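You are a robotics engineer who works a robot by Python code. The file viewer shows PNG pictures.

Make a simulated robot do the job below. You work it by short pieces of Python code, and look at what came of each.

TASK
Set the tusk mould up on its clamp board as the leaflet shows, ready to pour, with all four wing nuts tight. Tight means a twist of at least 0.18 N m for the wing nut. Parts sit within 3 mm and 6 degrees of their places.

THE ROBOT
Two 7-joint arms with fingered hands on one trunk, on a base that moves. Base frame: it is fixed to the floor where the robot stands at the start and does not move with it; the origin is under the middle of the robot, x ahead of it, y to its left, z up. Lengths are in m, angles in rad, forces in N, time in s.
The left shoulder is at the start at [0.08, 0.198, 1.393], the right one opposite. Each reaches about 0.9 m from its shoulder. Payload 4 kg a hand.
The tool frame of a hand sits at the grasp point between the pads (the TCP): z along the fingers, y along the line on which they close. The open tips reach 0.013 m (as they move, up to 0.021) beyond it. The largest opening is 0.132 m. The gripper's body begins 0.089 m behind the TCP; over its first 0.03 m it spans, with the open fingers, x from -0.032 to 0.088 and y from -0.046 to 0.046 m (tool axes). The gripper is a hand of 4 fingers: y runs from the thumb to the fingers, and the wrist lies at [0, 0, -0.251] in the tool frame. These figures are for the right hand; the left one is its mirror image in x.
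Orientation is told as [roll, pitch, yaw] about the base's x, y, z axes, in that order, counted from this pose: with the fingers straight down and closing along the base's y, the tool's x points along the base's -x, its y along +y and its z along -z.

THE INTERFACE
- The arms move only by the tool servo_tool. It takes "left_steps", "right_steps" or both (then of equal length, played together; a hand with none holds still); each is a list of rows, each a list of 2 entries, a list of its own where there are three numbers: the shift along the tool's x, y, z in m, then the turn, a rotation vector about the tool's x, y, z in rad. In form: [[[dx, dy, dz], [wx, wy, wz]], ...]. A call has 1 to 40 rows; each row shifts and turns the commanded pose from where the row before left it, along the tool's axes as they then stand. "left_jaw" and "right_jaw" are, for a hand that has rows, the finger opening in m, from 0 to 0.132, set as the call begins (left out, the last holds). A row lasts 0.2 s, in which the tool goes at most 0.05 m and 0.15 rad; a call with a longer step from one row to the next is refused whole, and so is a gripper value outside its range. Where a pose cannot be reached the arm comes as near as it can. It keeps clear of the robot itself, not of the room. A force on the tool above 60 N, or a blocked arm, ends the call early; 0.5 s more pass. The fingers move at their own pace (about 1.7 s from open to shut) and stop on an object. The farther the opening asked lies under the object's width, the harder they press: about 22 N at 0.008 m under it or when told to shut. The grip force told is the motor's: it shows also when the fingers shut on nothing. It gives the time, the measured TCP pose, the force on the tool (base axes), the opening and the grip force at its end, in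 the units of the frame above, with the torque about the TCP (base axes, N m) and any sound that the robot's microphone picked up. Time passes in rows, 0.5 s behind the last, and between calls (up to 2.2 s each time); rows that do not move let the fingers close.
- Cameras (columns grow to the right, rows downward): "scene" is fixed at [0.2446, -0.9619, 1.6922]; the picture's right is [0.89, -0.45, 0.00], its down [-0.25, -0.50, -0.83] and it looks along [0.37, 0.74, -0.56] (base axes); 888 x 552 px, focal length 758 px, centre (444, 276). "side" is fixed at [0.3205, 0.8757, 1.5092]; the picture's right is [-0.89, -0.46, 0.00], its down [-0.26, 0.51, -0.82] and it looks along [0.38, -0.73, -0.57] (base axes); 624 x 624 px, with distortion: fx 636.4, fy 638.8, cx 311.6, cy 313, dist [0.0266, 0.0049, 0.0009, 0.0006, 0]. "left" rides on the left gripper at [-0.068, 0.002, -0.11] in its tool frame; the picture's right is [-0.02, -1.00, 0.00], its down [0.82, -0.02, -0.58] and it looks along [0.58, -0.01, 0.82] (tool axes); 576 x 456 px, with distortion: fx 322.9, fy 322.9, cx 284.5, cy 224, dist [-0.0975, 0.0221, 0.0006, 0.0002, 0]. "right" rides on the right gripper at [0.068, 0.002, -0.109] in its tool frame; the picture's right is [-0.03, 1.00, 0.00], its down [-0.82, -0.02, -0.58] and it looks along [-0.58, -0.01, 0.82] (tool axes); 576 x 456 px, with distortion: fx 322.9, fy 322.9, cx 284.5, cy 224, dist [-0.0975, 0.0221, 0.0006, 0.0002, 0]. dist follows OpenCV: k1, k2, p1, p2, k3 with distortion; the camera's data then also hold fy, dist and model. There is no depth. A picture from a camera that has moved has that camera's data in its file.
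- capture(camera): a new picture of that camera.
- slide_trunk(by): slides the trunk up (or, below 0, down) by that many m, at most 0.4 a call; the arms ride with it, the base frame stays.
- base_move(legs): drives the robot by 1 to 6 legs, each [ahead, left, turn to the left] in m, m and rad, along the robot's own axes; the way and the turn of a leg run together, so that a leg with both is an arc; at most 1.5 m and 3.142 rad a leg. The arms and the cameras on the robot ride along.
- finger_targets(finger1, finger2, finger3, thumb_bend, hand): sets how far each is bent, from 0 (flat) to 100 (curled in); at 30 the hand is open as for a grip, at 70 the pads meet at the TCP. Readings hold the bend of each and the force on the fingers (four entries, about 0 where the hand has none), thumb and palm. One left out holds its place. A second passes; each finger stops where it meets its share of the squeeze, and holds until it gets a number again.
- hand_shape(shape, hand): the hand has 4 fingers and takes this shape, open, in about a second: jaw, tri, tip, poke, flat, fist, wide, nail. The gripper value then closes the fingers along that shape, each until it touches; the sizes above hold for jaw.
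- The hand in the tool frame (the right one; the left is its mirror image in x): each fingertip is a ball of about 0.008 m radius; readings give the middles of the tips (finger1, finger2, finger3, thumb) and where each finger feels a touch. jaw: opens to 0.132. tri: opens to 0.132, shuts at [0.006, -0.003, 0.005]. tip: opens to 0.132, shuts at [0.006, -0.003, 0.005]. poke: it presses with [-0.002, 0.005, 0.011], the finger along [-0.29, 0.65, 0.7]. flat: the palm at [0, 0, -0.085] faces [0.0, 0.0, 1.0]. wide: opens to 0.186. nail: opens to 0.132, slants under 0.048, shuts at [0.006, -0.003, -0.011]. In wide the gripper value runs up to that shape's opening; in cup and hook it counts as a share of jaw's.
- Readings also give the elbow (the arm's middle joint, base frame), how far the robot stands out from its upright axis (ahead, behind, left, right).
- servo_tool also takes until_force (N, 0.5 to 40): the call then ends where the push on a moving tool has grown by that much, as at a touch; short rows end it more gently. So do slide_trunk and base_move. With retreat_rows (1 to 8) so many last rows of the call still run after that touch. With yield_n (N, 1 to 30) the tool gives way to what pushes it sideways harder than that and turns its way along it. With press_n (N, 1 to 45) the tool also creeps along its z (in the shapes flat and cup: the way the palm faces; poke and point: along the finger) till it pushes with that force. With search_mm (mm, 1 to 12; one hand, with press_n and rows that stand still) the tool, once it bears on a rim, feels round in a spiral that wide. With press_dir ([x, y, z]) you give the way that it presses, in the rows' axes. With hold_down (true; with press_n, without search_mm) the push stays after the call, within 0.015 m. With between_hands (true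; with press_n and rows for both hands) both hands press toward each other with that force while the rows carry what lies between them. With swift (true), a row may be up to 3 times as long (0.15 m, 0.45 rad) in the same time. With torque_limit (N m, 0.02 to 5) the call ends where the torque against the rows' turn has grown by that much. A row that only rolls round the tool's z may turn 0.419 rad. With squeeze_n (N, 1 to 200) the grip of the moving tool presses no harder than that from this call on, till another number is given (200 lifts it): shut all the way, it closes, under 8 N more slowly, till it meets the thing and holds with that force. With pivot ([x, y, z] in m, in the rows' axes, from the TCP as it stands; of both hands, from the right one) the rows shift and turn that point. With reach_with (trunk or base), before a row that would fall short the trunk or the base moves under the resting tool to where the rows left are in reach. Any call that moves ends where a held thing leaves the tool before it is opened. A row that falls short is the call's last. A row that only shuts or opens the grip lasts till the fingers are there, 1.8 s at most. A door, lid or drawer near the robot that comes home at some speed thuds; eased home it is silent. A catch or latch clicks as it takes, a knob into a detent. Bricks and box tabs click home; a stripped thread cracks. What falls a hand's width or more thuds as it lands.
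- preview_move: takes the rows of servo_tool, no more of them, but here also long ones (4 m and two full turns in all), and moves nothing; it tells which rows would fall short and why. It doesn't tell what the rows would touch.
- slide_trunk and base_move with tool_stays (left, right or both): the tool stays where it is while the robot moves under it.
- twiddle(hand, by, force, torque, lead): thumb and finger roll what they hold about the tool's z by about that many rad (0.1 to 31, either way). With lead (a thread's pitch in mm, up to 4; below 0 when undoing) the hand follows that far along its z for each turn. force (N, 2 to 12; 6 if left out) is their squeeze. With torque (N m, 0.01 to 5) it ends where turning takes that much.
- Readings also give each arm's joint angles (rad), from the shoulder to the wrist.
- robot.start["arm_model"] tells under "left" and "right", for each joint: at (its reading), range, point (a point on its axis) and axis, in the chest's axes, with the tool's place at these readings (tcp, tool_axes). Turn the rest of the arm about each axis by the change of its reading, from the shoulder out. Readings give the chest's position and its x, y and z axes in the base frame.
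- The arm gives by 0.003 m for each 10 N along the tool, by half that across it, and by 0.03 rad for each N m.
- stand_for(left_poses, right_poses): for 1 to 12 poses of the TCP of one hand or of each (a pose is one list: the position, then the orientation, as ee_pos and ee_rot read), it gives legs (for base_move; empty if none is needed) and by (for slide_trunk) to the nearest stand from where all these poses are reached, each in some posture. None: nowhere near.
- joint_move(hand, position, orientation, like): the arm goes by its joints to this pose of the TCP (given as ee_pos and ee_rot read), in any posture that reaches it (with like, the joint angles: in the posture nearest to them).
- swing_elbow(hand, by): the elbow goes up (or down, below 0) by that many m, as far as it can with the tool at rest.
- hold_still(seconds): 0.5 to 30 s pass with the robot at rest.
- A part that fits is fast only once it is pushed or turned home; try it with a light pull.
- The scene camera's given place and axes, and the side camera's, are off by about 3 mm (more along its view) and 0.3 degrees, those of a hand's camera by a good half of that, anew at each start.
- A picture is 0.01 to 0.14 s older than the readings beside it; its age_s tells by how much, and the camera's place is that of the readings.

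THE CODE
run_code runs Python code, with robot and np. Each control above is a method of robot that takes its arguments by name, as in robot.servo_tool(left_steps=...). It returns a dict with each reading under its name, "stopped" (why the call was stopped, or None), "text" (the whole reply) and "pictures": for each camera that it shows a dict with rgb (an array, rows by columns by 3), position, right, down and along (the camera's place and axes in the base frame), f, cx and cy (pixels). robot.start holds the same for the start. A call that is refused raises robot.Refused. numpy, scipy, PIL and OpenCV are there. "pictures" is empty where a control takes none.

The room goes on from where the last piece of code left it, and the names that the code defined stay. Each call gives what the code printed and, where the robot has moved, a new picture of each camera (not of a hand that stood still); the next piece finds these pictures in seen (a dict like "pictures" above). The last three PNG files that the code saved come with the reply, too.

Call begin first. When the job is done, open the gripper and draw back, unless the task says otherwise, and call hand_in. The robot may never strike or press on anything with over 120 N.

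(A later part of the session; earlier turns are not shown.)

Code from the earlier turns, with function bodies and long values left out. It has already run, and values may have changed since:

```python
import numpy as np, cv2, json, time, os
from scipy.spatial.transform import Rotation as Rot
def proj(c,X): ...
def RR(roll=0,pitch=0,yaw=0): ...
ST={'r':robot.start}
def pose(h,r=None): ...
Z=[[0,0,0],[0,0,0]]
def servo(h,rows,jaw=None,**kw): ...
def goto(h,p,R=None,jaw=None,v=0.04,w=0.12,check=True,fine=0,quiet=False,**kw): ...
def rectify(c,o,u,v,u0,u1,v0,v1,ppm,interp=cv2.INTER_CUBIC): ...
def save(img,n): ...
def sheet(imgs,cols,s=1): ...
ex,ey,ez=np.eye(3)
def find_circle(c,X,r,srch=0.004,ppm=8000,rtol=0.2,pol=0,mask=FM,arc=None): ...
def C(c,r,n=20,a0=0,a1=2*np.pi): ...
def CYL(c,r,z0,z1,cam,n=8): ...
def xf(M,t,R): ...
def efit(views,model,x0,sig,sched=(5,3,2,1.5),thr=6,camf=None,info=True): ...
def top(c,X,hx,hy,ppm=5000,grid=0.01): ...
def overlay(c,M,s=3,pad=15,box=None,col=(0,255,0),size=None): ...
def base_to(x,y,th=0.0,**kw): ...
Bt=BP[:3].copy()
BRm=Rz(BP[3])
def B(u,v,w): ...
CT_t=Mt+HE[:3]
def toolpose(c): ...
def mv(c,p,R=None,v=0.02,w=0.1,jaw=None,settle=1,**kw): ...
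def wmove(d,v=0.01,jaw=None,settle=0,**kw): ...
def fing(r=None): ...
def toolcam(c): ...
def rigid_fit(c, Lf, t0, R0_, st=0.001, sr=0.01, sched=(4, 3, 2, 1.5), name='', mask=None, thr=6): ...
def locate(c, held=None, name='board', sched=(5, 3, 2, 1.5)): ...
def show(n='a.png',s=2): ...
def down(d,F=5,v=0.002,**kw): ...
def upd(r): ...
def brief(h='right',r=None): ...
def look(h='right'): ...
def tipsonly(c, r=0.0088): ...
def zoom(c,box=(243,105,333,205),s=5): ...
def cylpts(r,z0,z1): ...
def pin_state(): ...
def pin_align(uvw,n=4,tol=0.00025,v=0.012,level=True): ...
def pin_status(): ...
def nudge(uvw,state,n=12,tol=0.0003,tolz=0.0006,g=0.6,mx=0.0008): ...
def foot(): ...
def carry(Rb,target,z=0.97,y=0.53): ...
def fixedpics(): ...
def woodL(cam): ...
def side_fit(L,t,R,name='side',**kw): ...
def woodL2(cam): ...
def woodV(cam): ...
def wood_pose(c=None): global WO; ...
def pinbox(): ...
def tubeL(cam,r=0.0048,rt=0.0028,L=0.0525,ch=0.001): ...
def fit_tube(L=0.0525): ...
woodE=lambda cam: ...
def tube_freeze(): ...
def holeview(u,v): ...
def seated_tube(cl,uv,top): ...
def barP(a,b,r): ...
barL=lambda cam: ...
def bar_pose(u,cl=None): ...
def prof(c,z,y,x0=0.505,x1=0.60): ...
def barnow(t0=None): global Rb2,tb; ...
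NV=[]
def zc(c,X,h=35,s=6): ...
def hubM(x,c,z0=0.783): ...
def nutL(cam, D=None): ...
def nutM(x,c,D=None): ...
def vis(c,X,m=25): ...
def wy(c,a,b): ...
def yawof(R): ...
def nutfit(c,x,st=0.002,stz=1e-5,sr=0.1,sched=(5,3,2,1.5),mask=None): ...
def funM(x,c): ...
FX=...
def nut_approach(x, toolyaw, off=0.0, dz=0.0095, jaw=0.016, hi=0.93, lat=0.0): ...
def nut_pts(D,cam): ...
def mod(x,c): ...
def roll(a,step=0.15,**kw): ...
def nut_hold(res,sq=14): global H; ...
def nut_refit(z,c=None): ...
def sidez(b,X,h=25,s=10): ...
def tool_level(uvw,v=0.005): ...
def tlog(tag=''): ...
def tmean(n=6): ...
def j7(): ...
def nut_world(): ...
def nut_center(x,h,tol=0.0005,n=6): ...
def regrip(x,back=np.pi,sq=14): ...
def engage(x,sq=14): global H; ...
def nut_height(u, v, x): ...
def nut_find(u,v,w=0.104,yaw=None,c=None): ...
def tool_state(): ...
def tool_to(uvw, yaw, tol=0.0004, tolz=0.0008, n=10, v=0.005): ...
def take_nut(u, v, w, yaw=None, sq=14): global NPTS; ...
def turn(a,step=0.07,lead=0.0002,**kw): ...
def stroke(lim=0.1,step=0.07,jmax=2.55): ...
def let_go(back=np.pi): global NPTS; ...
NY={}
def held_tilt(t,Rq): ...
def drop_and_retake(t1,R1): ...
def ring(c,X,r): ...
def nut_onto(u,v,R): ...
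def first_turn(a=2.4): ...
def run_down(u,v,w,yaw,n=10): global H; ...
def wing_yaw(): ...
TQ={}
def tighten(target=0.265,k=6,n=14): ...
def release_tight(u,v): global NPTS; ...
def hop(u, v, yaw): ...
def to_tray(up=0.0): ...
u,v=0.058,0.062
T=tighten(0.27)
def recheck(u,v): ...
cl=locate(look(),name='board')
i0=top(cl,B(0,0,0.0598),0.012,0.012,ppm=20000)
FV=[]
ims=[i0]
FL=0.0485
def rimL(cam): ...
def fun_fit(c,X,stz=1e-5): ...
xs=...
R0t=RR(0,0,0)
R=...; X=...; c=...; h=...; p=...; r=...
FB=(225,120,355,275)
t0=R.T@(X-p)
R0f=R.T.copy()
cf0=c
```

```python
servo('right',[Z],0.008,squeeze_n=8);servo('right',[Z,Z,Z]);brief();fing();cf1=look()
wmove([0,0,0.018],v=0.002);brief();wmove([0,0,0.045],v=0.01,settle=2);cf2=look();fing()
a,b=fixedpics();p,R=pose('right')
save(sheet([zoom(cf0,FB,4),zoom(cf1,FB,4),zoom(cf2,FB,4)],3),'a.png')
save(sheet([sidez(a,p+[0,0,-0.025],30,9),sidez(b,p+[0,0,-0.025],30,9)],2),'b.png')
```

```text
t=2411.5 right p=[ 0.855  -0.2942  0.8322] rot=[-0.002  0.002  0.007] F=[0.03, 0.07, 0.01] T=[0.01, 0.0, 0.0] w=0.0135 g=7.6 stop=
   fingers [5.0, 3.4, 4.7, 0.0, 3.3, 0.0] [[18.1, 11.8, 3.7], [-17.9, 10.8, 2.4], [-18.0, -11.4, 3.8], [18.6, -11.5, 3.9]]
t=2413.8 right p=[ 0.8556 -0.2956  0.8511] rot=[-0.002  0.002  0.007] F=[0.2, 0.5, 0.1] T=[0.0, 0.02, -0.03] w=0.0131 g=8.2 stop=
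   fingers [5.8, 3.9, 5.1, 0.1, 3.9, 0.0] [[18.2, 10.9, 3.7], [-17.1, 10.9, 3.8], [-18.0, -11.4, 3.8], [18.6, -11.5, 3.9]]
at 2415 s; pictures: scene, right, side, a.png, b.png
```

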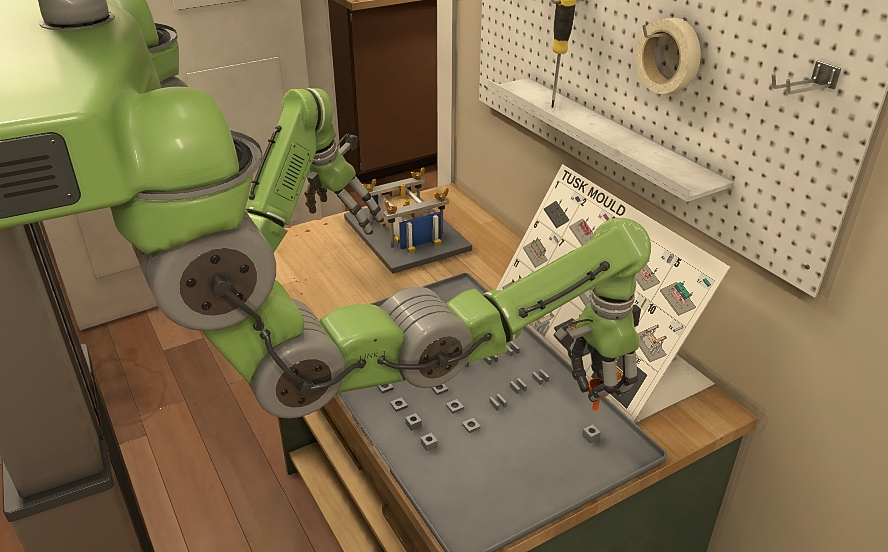

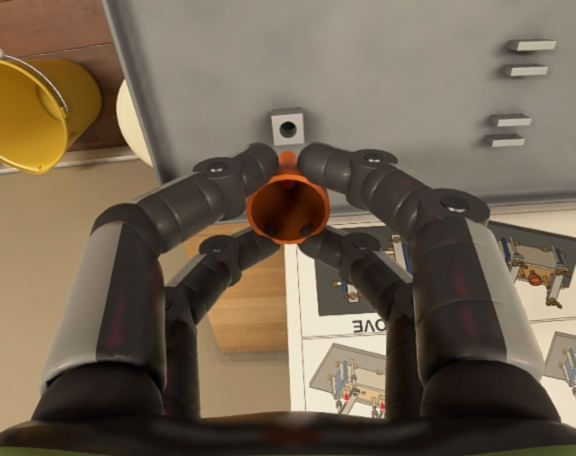

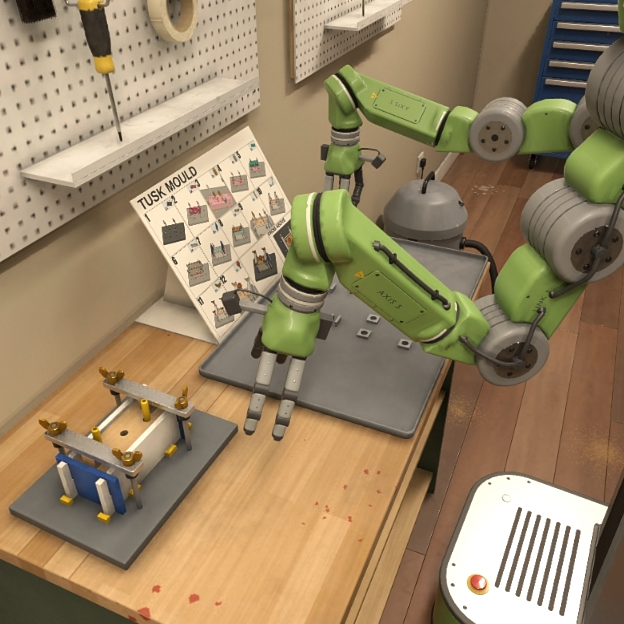

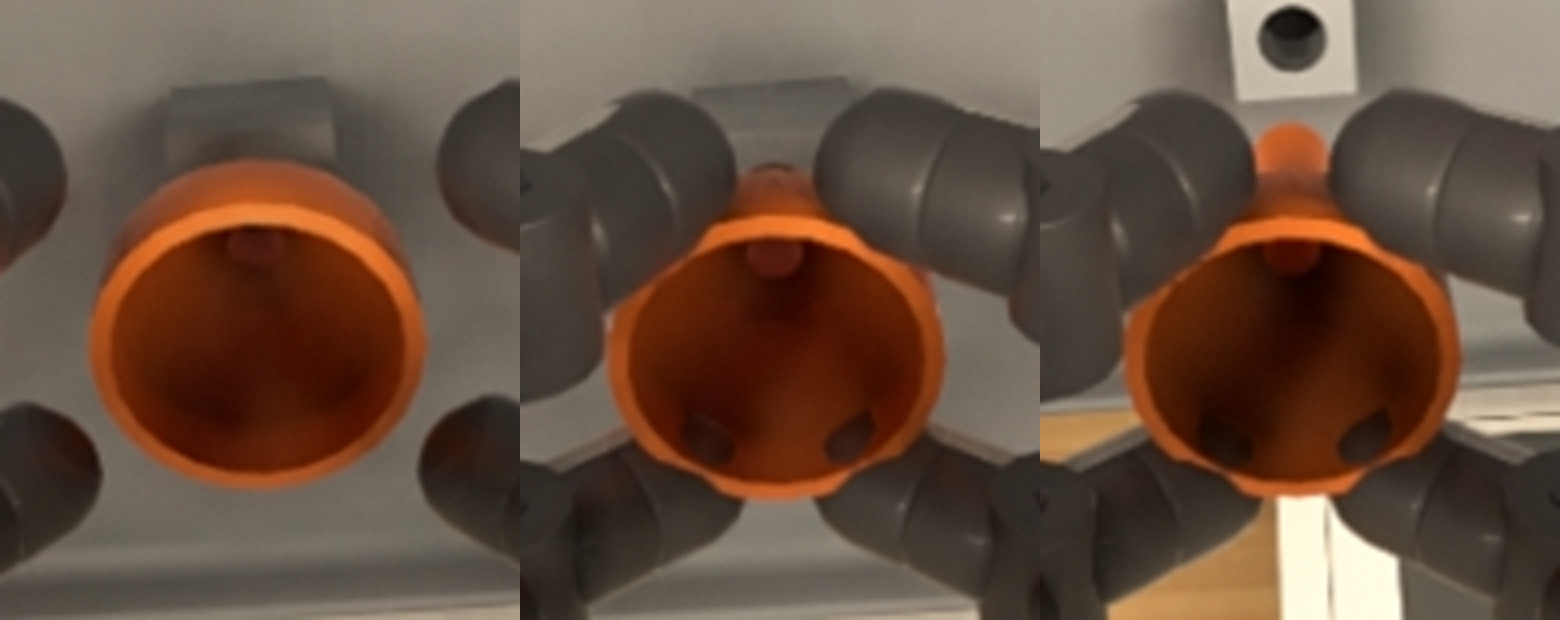

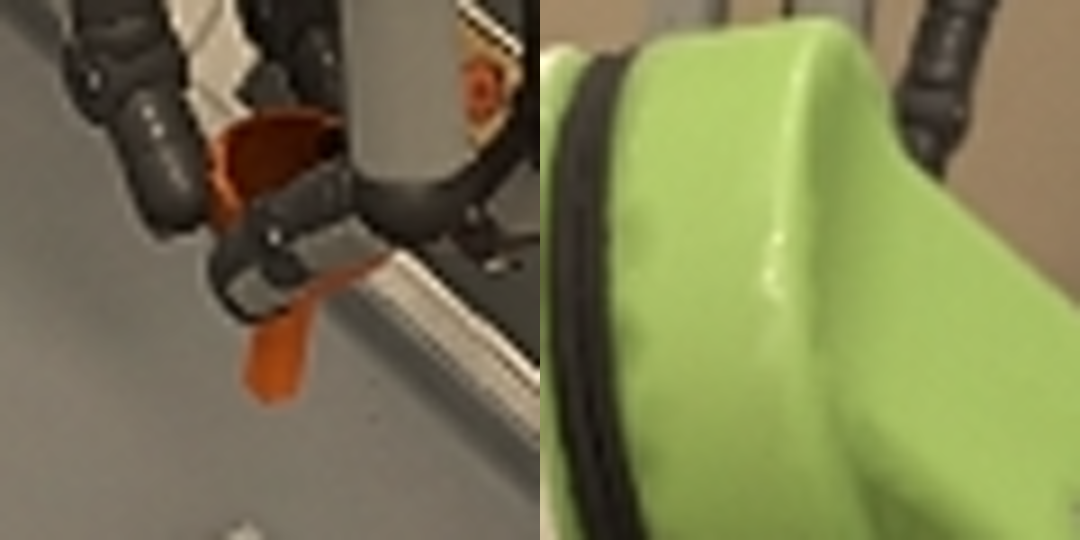

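```python
def funL(cam):
    an=np.arctan2(cam[1],cam[0])
    return np.vstack([C((0,0,0),0.0148,28),C((0,0,0),0.017,5,an+1.25,an+1.9),C((0,0,0),0.017,5,an-1.9,an-1.25),C((0,0,0),0.017,3,an-0.2,an+0.2),C((0,0,0),0.017,3,an+np.pi-0.2,an+np.pi+0.2),C((0,0,-FL+0.001),0.0048,14,an-1.25,an+1.25)])
c=cf2;cc=toolcam(c);mk=np.zeros((456,576),np.uint8);cc['mask']=mk;zr=-0.0008
def P_(x):
    a=np.array([x[0],x[1],zr]);f=np.array([x[2],x[3],zr+FL]);z=(a-f)/np.linalg.norm(a-f)
    return a,Rot.from_rotvec(np.cross(R0f[:,2],z)).as_matrix()@R0f
cam=R0f.T@(CT_t-t0);mod=lambda x,c:xf(funL(cam),*P_(x))
x=efit([cc],mod,[0,0,0,0],[.001,.001,.002,.002],sched=(6,4,2,1.5),thr=4);print(x*1e3)
tt,Rr=P_(x);H=dict(t=tt,R=Rr,t0=tt.copy(),R0=Rr.copy(),len=FL,L=funL,mask=mk,st=np.array([0.0004,0.0004,0]),sr=np.array([0.01,0.01,0]),sched=(3,2,1.5),pts=np.vstack([cylpts(0.0172,-0.011,0),cylpts(0.005,-FL,-0.025)]),ref=c)
save(overlay(cc,mod(x,cc),box=FB,s=5),'b.png')
u,v=0.0001,-0.0004;Rf=RR(0,0,1.5997-0.2)
p,R=pose('right');goto('right',[p[0]-0.04,p[1],0.96],R,v=0.02,quiet=True);base_to(0.2,-0.1)
carry(Rf,B(u,v,0.135)-Rf@foot(),z=1.01)
pin_align(np.array([u,v,0.085]),n=1,v=0.012,tol=1e-5);print(H['t']*1e3,H['R'][:,2],foot()*1e3);show()
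```

```text
fit n=58 med=0.14 inl=0.95 [-0.0002 -0.0002  0.0013 -0.0001]
[-0.2467 -0.182   1.3033 -0.1251]
base [0.1976, -0.0999, -0.003] chest [0.199, -0.0985, 1.3078] None
base [0.2279, 0.5379, 0.008] chest [0.2278, 0.5375, 1.3065] None
  foot err mm [-1.28 -0.9  51.63] axis [46. 11.] n 142 inl 0.83 held 0.84 [-0.14  0.51  0.  ] F [0.4, -0.3, -1.0]
  foot err mm [-0.44  1.03  0.85] axis [-4.  5.] n 106 inl 0.76 held 0.86 [-0.09  0.57  0.  ] F [0.4, 0.3, -0.2]
[-0.3411  0.3875 -0.8   ] [-0.0428  0.0232 -0.9988] [ 1.735  -0.739  47.6424]
at 2432 s; pictures: scene, right, left, side, b.png, a.png
```

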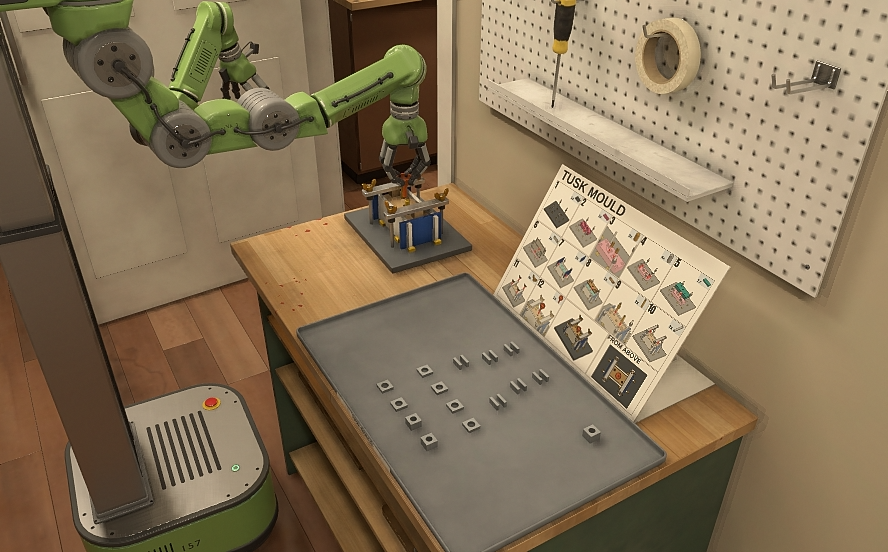

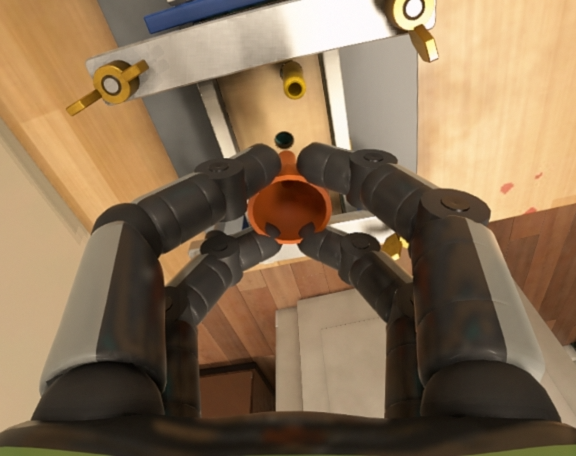

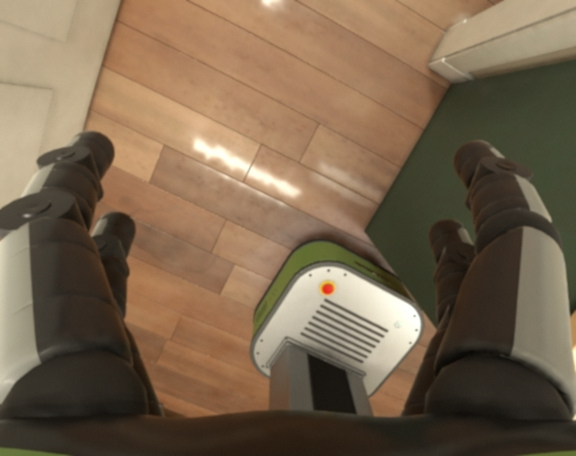

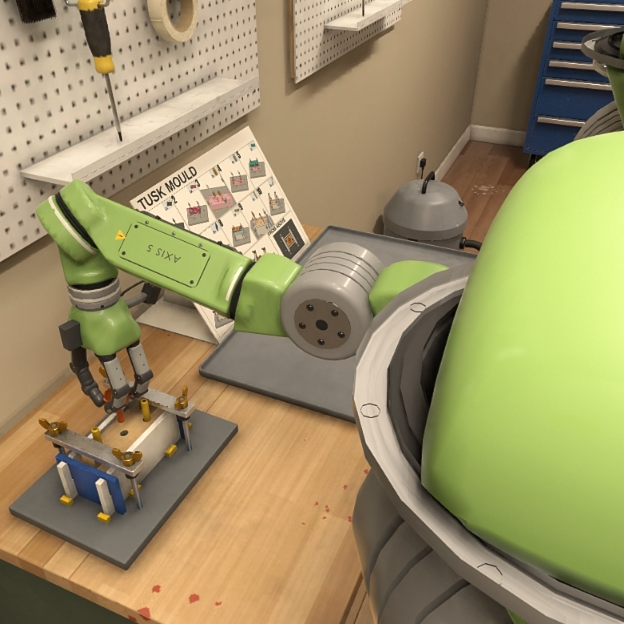

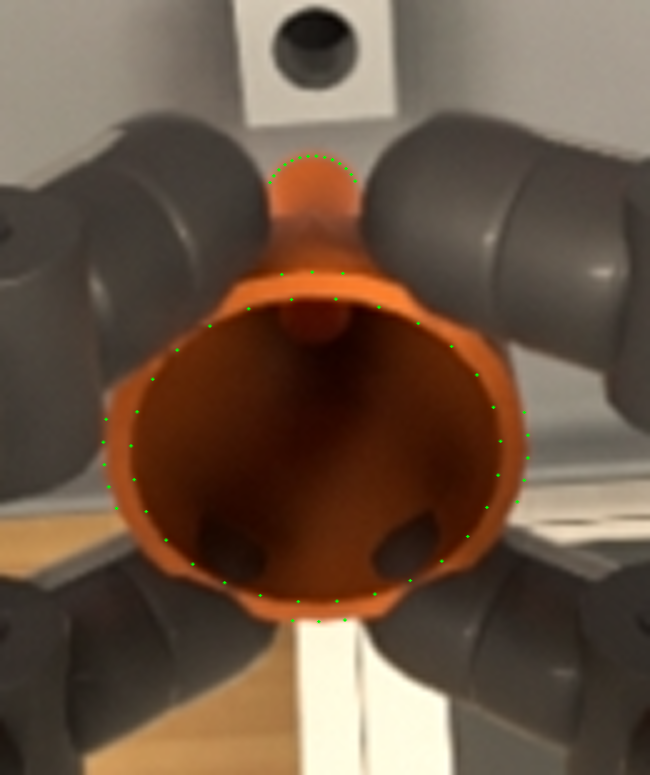

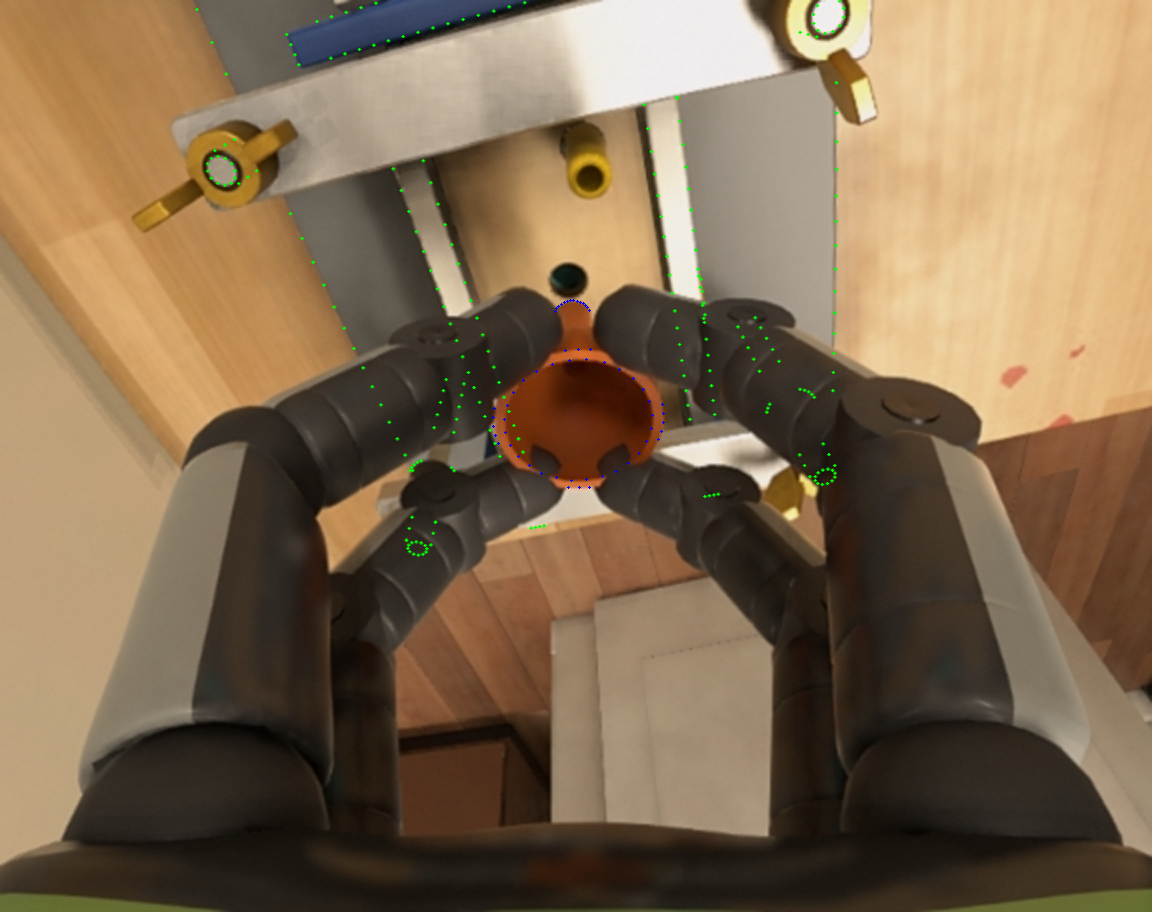

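```python
pin_status();H['t0'],H['R0']=H['t'].copy(),H['R'].copy()
H['L']=lambda cam:funL(cam)[:-14];H['sr']=np.array([0.0005,0.0005,0])
pin_align(np.array([u,v,0.064]),n=1,v=0.006,tol=1e-5)
ok=nudge(np.array([u,v,0.0628]),pin_state,tol=0.00035,tolz=0.0008);pin_status()
def funview():
    cl=ST['cl'];uv=proj(cl,B(u,v,0.06))[0];bx=(int(uv[0])-30,int(uv[1])-25,int(uv[0])+30,int(uv[1])+35)
    im=overlay(cl,xf(C((0.0004,-0.0003,0.06),0.0056,24),Bt,BRm),box=bx,s=9)
    a,b=fixedpics();p,R=toolpose(cl);F=p+R@H['t'];Rq=R@H['R']
    M=lambda c:xf(np.vstack([CYL(np.zeros(2),0.0048,-FL+0.001,-0.028,Rq.T@(c['position']-F),6)]),F,Rq)
    uv=proj(b,B(u,v,0.07))[0];bx=(int(uv[0])-25,int(uv[1])-25,int(uv[0])+25,int(uv[1])+25)
    return sheet([im,overlay(b,np.vstack([M(b),xf(C((0.0004,-0.0003,0.06),0.0056,12),Bt,BRm)]),box=bx,s=11)],2)
save(funview(),'a.png')
```

```text
foot [-0.33  0.63 85.86] axis [-4.  5.] F [0.4, 0.3, -0.2] held 0.88
  foot err mm [-0.41  1.04 21.86] axis [-4.  5.] n 106 inl 0.78 held 0.91 [-0.01  0.01  0.  ] F [0.4, 0.3, -0.2]
  foot err mm [ 0.79 -0.4  -0.24] axis [-6.  6.] n 94 inl 0.78 held 0.90 [-0.07  0.04  0.  ] F [0.4, -0.6, 0.6]
  nudge True [[0.8, -0.4, 0.9], [-0.2, -0.8, 0.3], [-0.2, -0.7, 0.2], [-0.1, 0.6, -0.6], [0.1, 0.3, 0.3]]
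  foot [ 0.26 -0.07 63.12] axis [-7.  6.] F [-1.0, -0.1, 0.4] held 0.83
at 2437 s; pictures: scene, right, side, a.png
```

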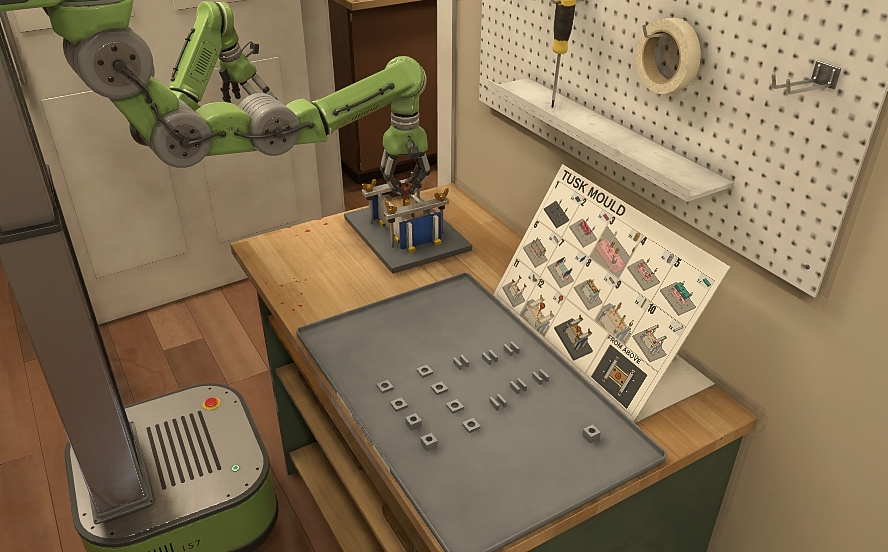

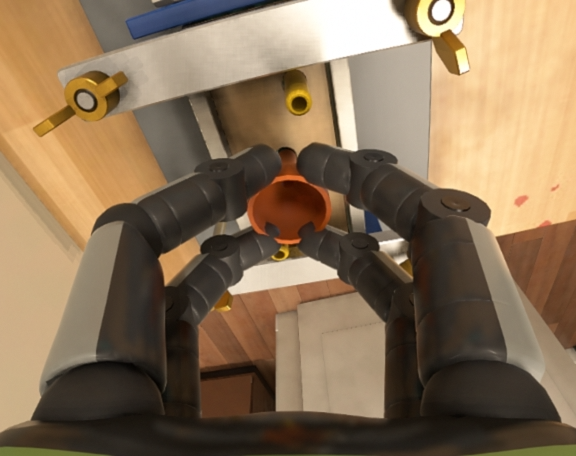

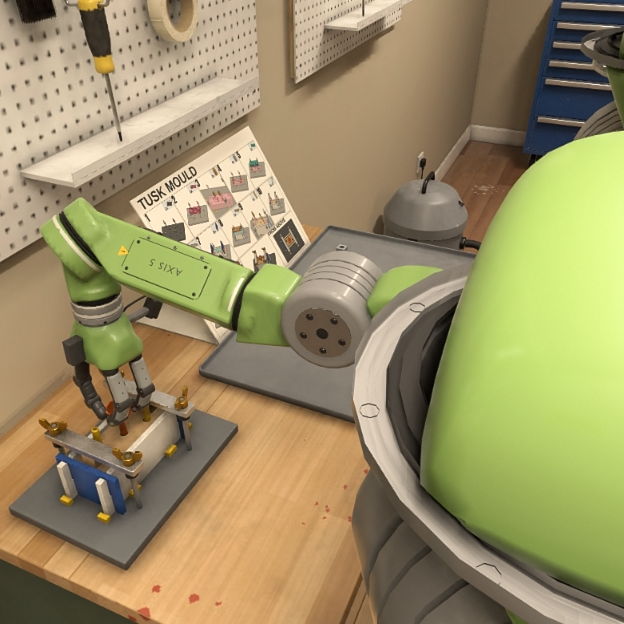

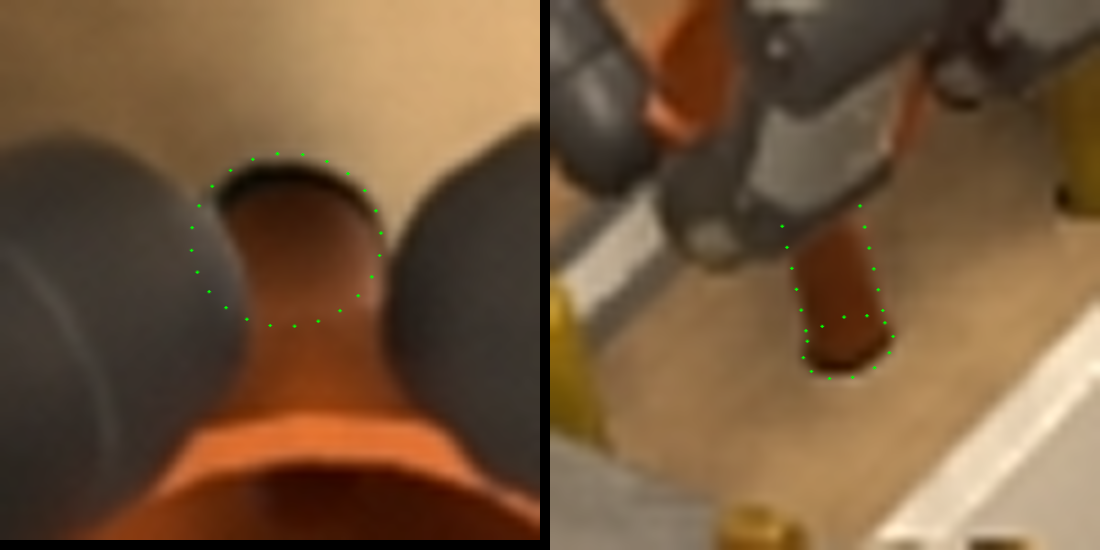

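```python
down(0.030,F=3,v=0.001);b=pin_status();fing();print(H['t']*1e3)
save(funview(),'a.png')
```

```text
t=2440.2 right p=[0.8551 0.4274 0.8978] rot=[ 0.019 -0.041  1.399] F=[-0.4, -0.3, -0.1] T=[-0.04, -0.01, -0.01] w=0.0134 g=7.8 stop=stopped in row 13 (right hand): the force on the tool changed by as much as
  foot [ 0.43 -0.69 53.17] axis [2. 4.] F [-0.4, -0.3, -0.1] held 0.90
   fingers [7.1, 4.9, 7.2, 0.0, 6.2, 0.0] [[18.2, 10.9, 3.7], [-18.5, 10.7, 3.0], [-18.0, -11.4, 3.8], [17.8, -9.9, 2.4]]
[-0.4192  0.4512 -0.8   ]
at 2440 s; pictures: scene, right, side, a.png
```

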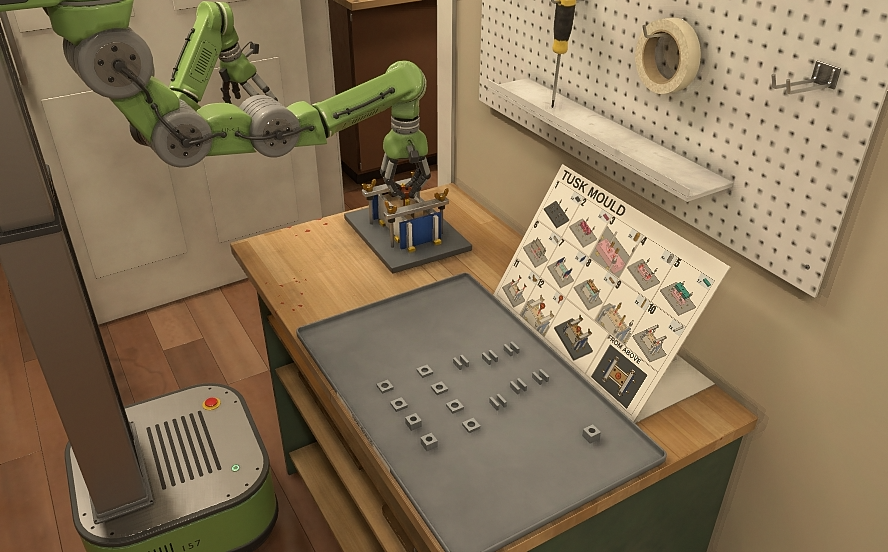

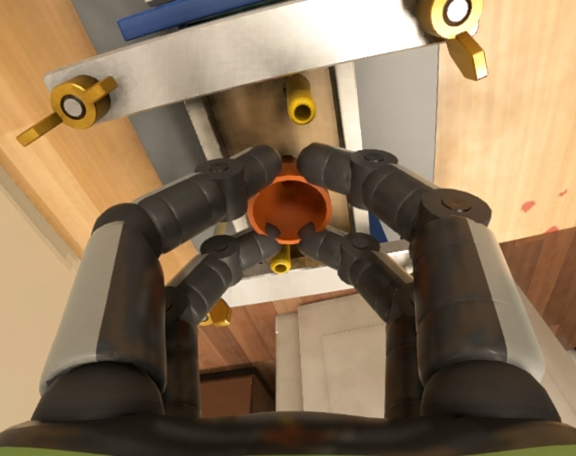

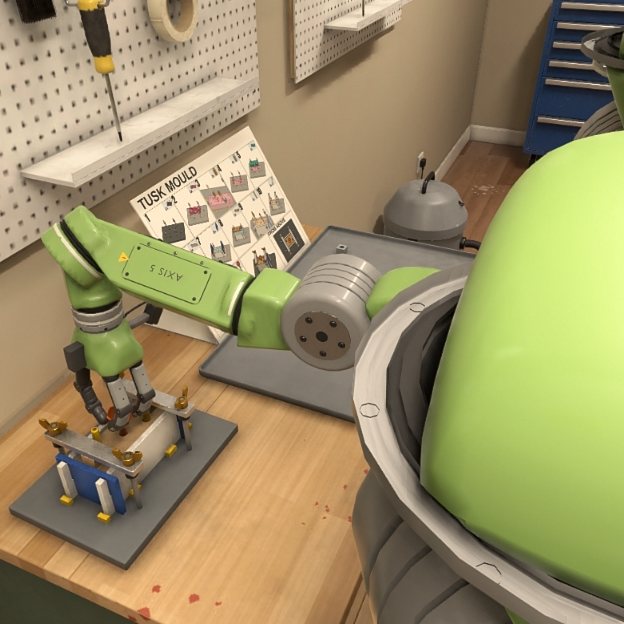

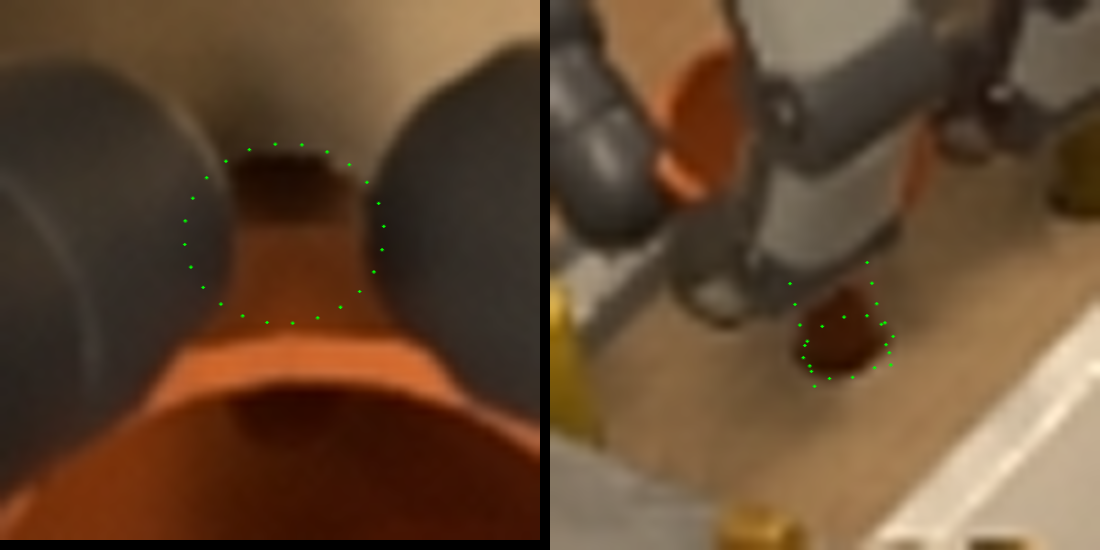

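```python
ok=nudge(np.array([-0.0004,-0.0002,0.0542]),pin_state,tol=0.0003,tolz=0.0008);pin_status();brief()
down(0.018,F=3,v=0.0008);b=pin_status();fing();print(H['t']*1e3)
save(funview(),'a.png')
```

```text
nudge True [[0.8, -0.5, -1.0], [1.5, 0.2, 0.0], [0.1, 0.0, 0.1]]
  foot [-0.34 -0.18 54.32] axis [-6.  5.] F [1.0, -0.2, -0.4] held 0.88
t=2442.0 right p=[0.8542 0.4263 0.8967] rot=[ 0.019 -0.041  1.402] F=[1.0, -0.2, -0.4] T=[0.0, -0.01, 0.04] w=0.0132 g=7.5 stop=
t=2445.3 right p=[0.8548 0.4276 0.8904] rot=[ 0.019 -0.041  1.402] F=[0.7, 0.3, -0.1] T=[-0.05, 0.01, 0.02] w=0.0131 g=8.0 stop=stopped in row 14 (right hand): the force on the tool changed by as much as
  foot [ 0.54 -0.15 46.14] axis [-7.  5.] F [0.7, 0.3, -0.1] held 0.88
   fingers [7.0, 4.7, 7.3, 0.1, 5.2, 0.1] [[18.2, 10.9, 3.7], [-18.0, 9.7, 2.8], [-18.0, -11.4, 3.8], [17.8, -9.9, 2.4]]
[-0.3264  0.529  -0.8   ]
at 2445 s; pictures: scene, right, side, a.png
```

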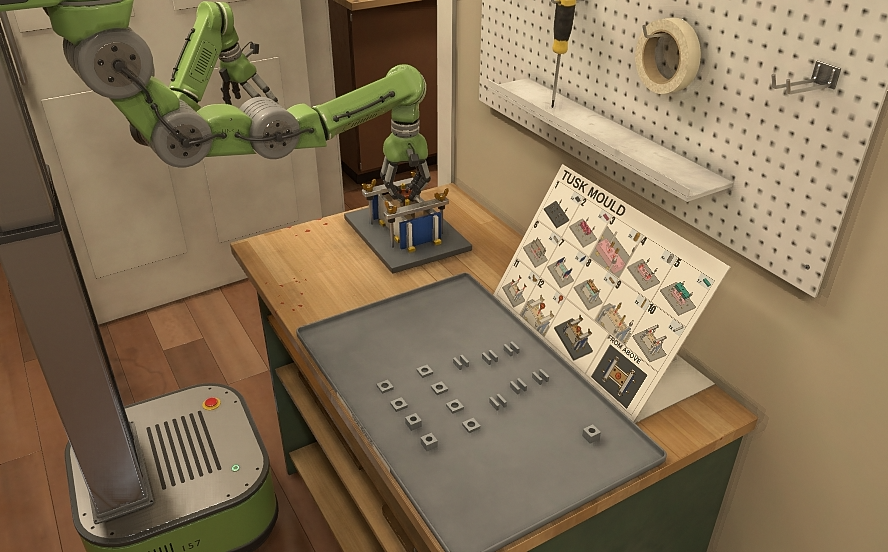

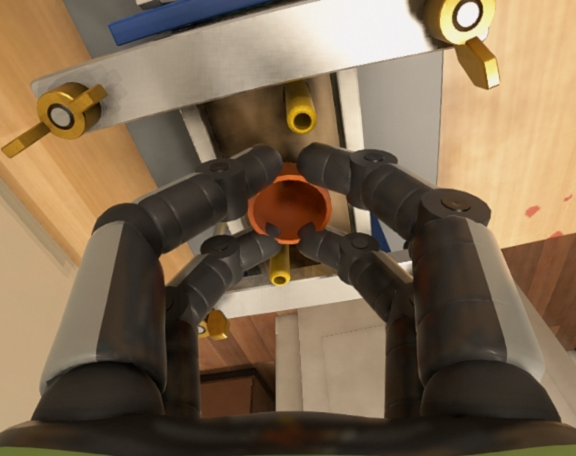

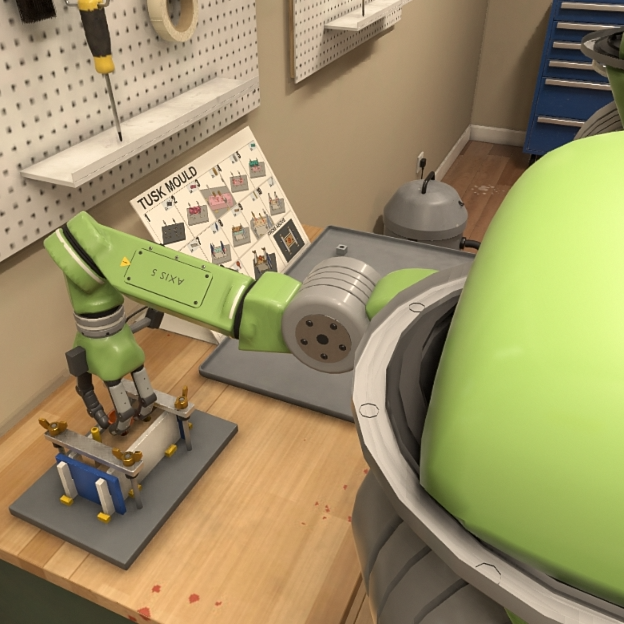

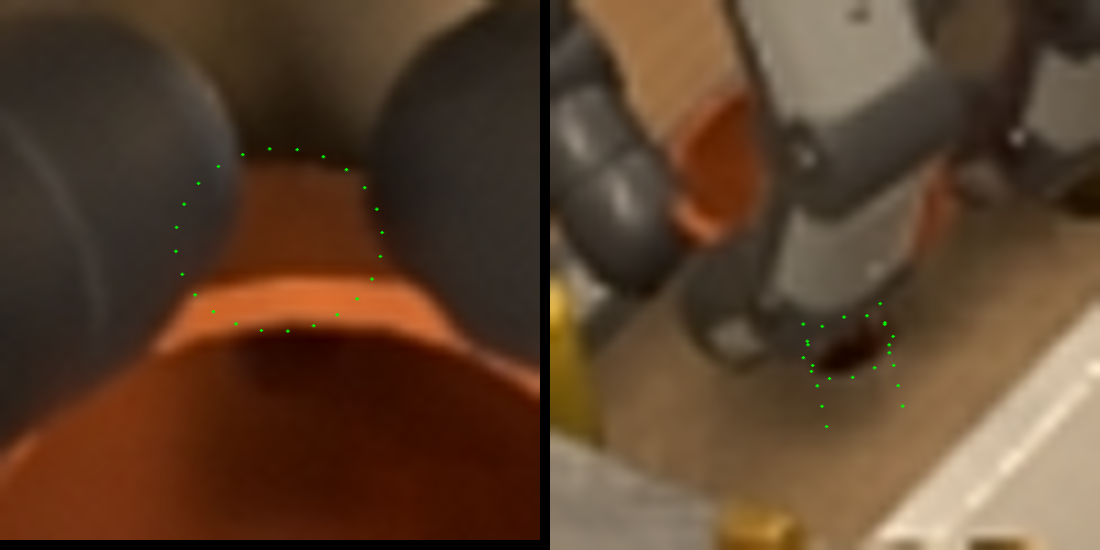

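```python
servo('right',[Z]*6,press_n=3);brief();pin_status()
servo('right',[Z,Z,Z],0.025);fing();wmove([0,0,0.03],v=0.005,settle=1);H={}
servo('right',[Z]*3,0.05);wmove([0,0,0.02],v=0.008,settle=2)
GV=[]
def gv():
    c=look();cl=locate(c,name='board');cl['mask']=tipsonly(c)|c['mask'];GV.append(cl)
gv()
p0,_=pose('right')
for yaw in(0.5,-0.3,-1.3):
    goto('right',p0+[0,0,0.01],RR(0,0,yaw),quiet=True);servo('right',[Z]*2);gv()
def fmod(x,c):
    Rq=Rot.from_rotvec([x[3],x[4],0]).as_matrix()
    return xf(xf(np.vstack([C((0,0,0),0.0148,28),C((0,0,0),0.017,28)]),x[:3],Rq),Bt,BRm)
x=efit(GV,fmod,[0,0,0.093,0,0],[.001,.001,.002,.03,.03],sched=(5,3,2,1.5));print('funnel rim mm',np.round(x[:3]*1e3,2),'tilt',np.round(x[3:],3))
for s in(1,-1):
    tm=lambda x,c:xf(C(x[:3],0.00285,16),Bt,BRm)
    y=efit(GV,tm,[s*0.036,-s*0.012,0.0955],[.001,.001,.002],sched=(4,3,2,1.5),info=False);print('tube top',np.round(y*1e3,2),ST['fit'])
save(sheet([overlay(c,fmod(x,c),size=480,pad=45) for c in GV],4),'a.png')
```

```text
t=2447.0 right p=[0.8547 0.4274 0.8901] rot=[ 0.019 -0.041  1.402] F=[-0.17, 0.24, 2.77] T=[-0.04, 0.0, 0.01] w=0.0073 g=2.7 stop=
  foot [ 0.28  0.49 45.82] axis [-8.  7.] F [-0.3, -0.2, 2.6] held 0.67
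   fingers [0.0, 0.0, 0.1, 0.1, 0.0, 0.0] [[18.0, 20.3, 5.1], [-18.2, 20.3, 5.5], [-18.3, -19.8, 5.2], [19.1, -20.3, 4.3]]
  board n=174 med=0.23 inl=0.79 d(mm)=[-0.49 -0.01 -0.25] r(mrad)=[-3.5  1.4 -0.3]
  board n=235 med=0.16 inl=0.85 d(mm)=[-0.27  0.27 -0.3 ] r(mrad)=[-1.1  1.6  0.5]
  board n=249 med=0.20 inl=0.91 d(mm)=[ 0.51 -0.14 -0.9 ] r(mrad)=[ 0.2  0.3 -1.2]
  board n=175 med=0.20 inl=0.86 d(mm)=[-0.52 -0.47  0.57] r(mrad)=[ 0.9  0.3 -2.2]
  fit n=224 med=0.09 inl=0.99 [-0.0002 -0.0007  0.0936  0.     -0.0008]
funnel rim mm [-0.21 -0.73 93.64] tilt [ 0.    -0.001]
tube top [ 36.45 -12.74  95.59] {'n': np.int64(50), 'med': np.float64(0.13374596397339475), 'inl': np.float64(1.0)}
tube top [-35.94  11.74  95.63] {'n': np.int64(48), 'med': np.float64(0.10002659310570078), 'inl': np.float64(1.0)}
at 2460 s; pictures: scene, right, side, a.png
```

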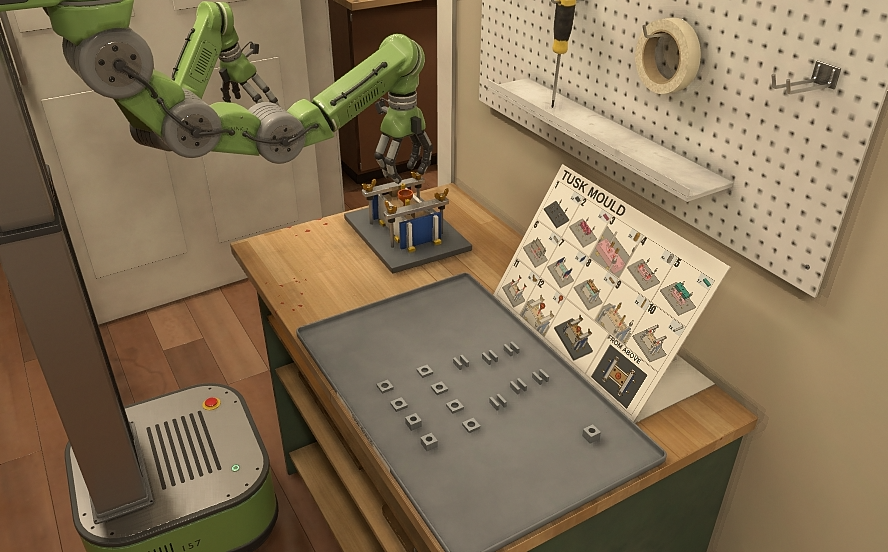

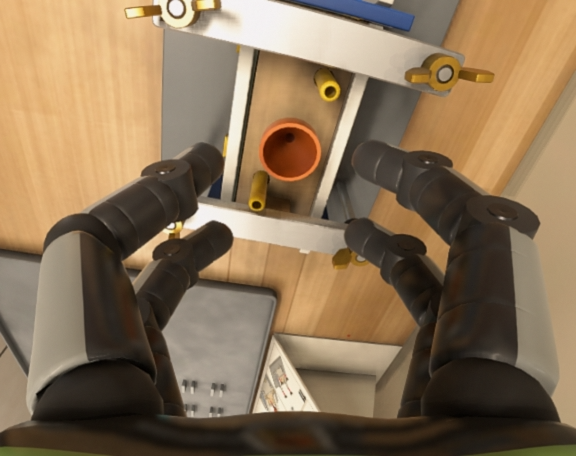

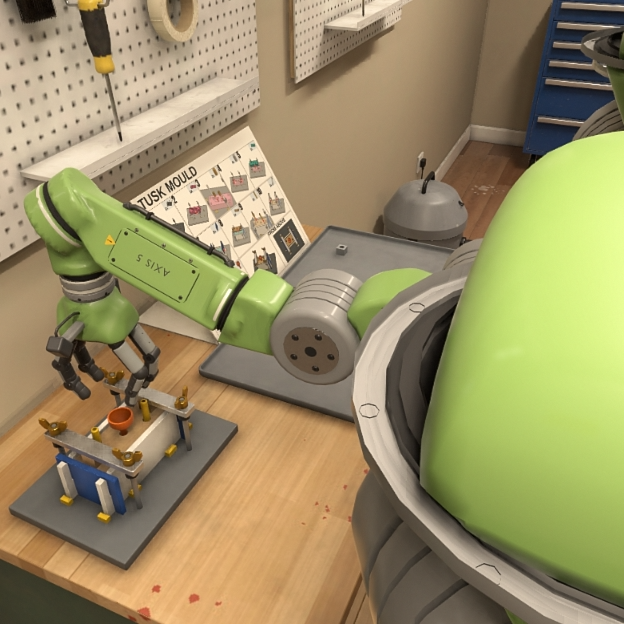

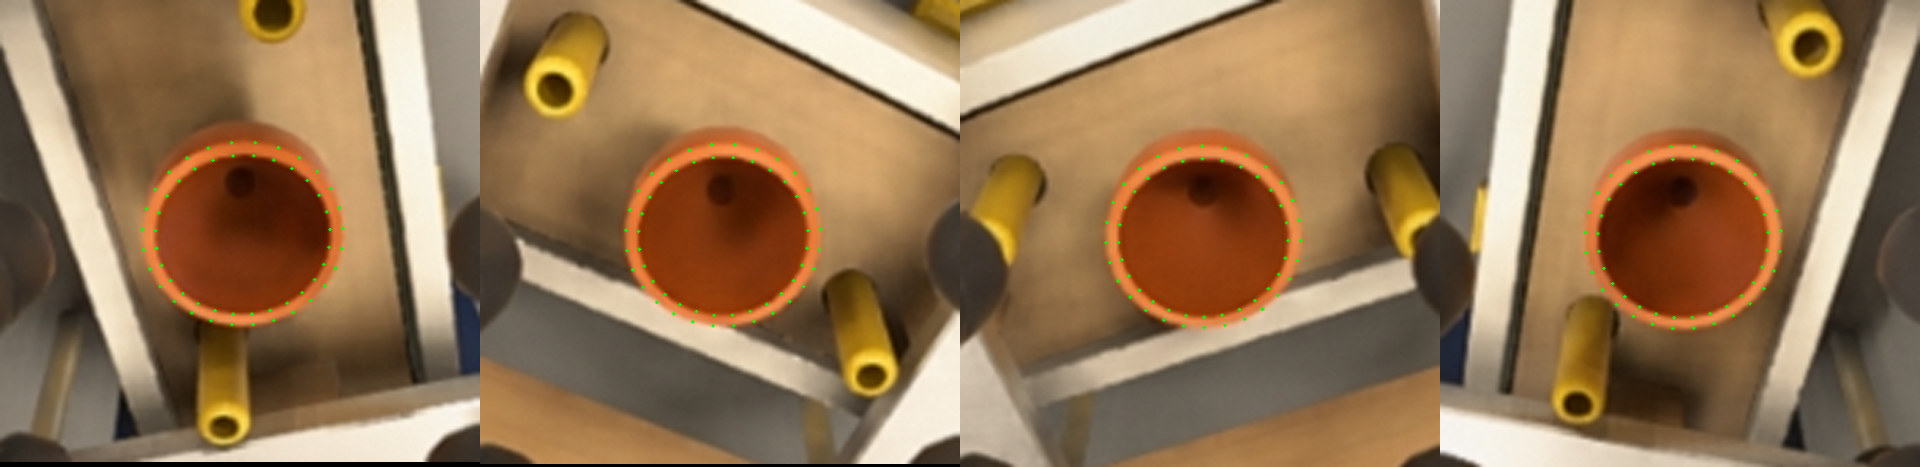

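```python
print(pose('right'))
try:
    brief()
except Exception as e: print('brief',e)
a,b=fixedpics()
save(sheet([zoom(a,(340,160,480,280),5),zoom(b,(20,360,240,560),3)],2),'b.png')
import inspect
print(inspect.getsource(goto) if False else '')
print(TQ)
```

```text
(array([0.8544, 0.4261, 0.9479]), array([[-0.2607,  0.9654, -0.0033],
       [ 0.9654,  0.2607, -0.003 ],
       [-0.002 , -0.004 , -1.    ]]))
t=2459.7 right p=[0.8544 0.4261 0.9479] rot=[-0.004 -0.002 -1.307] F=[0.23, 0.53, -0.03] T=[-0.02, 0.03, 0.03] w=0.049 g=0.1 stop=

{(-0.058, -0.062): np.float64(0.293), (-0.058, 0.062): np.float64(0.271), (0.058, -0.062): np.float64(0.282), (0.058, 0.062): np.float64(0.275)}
at 2460 s; pictures: b.png
```

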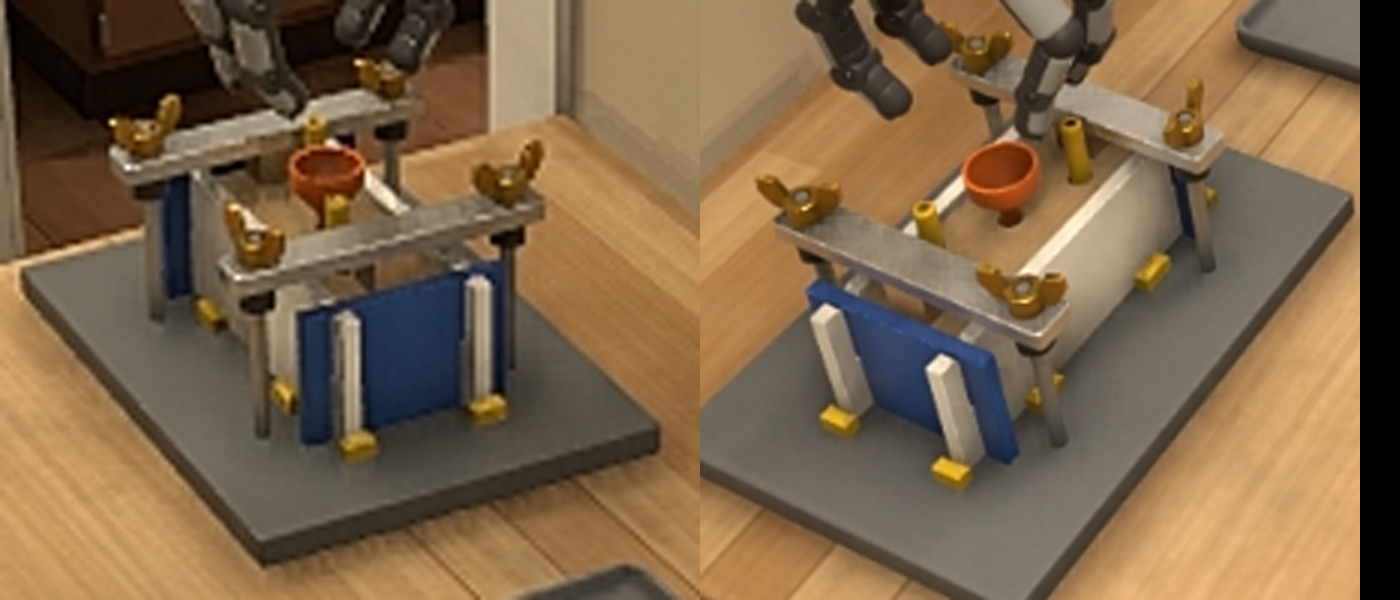

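```python
p,R=pose('right')
goto('right',np.array([p[0]-0.01,p[1],0.985]),R)
p,R=pose('right')
goto('right',np.array([0.75,0.40,1.0]),R)
brief()
servo('right',[Z]*4,0.132)
brief()
```

```text
t=2460.5 right p=[0.8443 0.4259 0.9838] rot=[-0.004 -0.002 -1.307] F=[0.3, 0.1, 0.2] T=[0.02, 0.0, 0.03] w=0.0493 g=0.2 stop=
t=2461.7 right p=[0.7522 0.3997 1.    ] rot=[-0.004 -0.002 -1.307] F=[0.0, 0.1, 0.6] T=[0.01, 0.05, 0.02] w=0.0492 g=0.1 stop=
t=2461.7 right p=[0.7522 0.3997 1.    ] rot=[-0.004 -0.002 -1.307] F=[0.0, 0.1, 0.6] T=[0.01, 0.05, 0.02] w=0.0492 g=0.1 stop=
t=2463.9 right p=[0.7517 0.3996 1.0002] rot=[-0.004 -0.002 -1.307] F=[-0.03, 0.1, 0.18] T=[0.04, 0.03, -0.01] w=0.131 g=0.0 stop=
at 2464 s; pictures: scene, right, side
```

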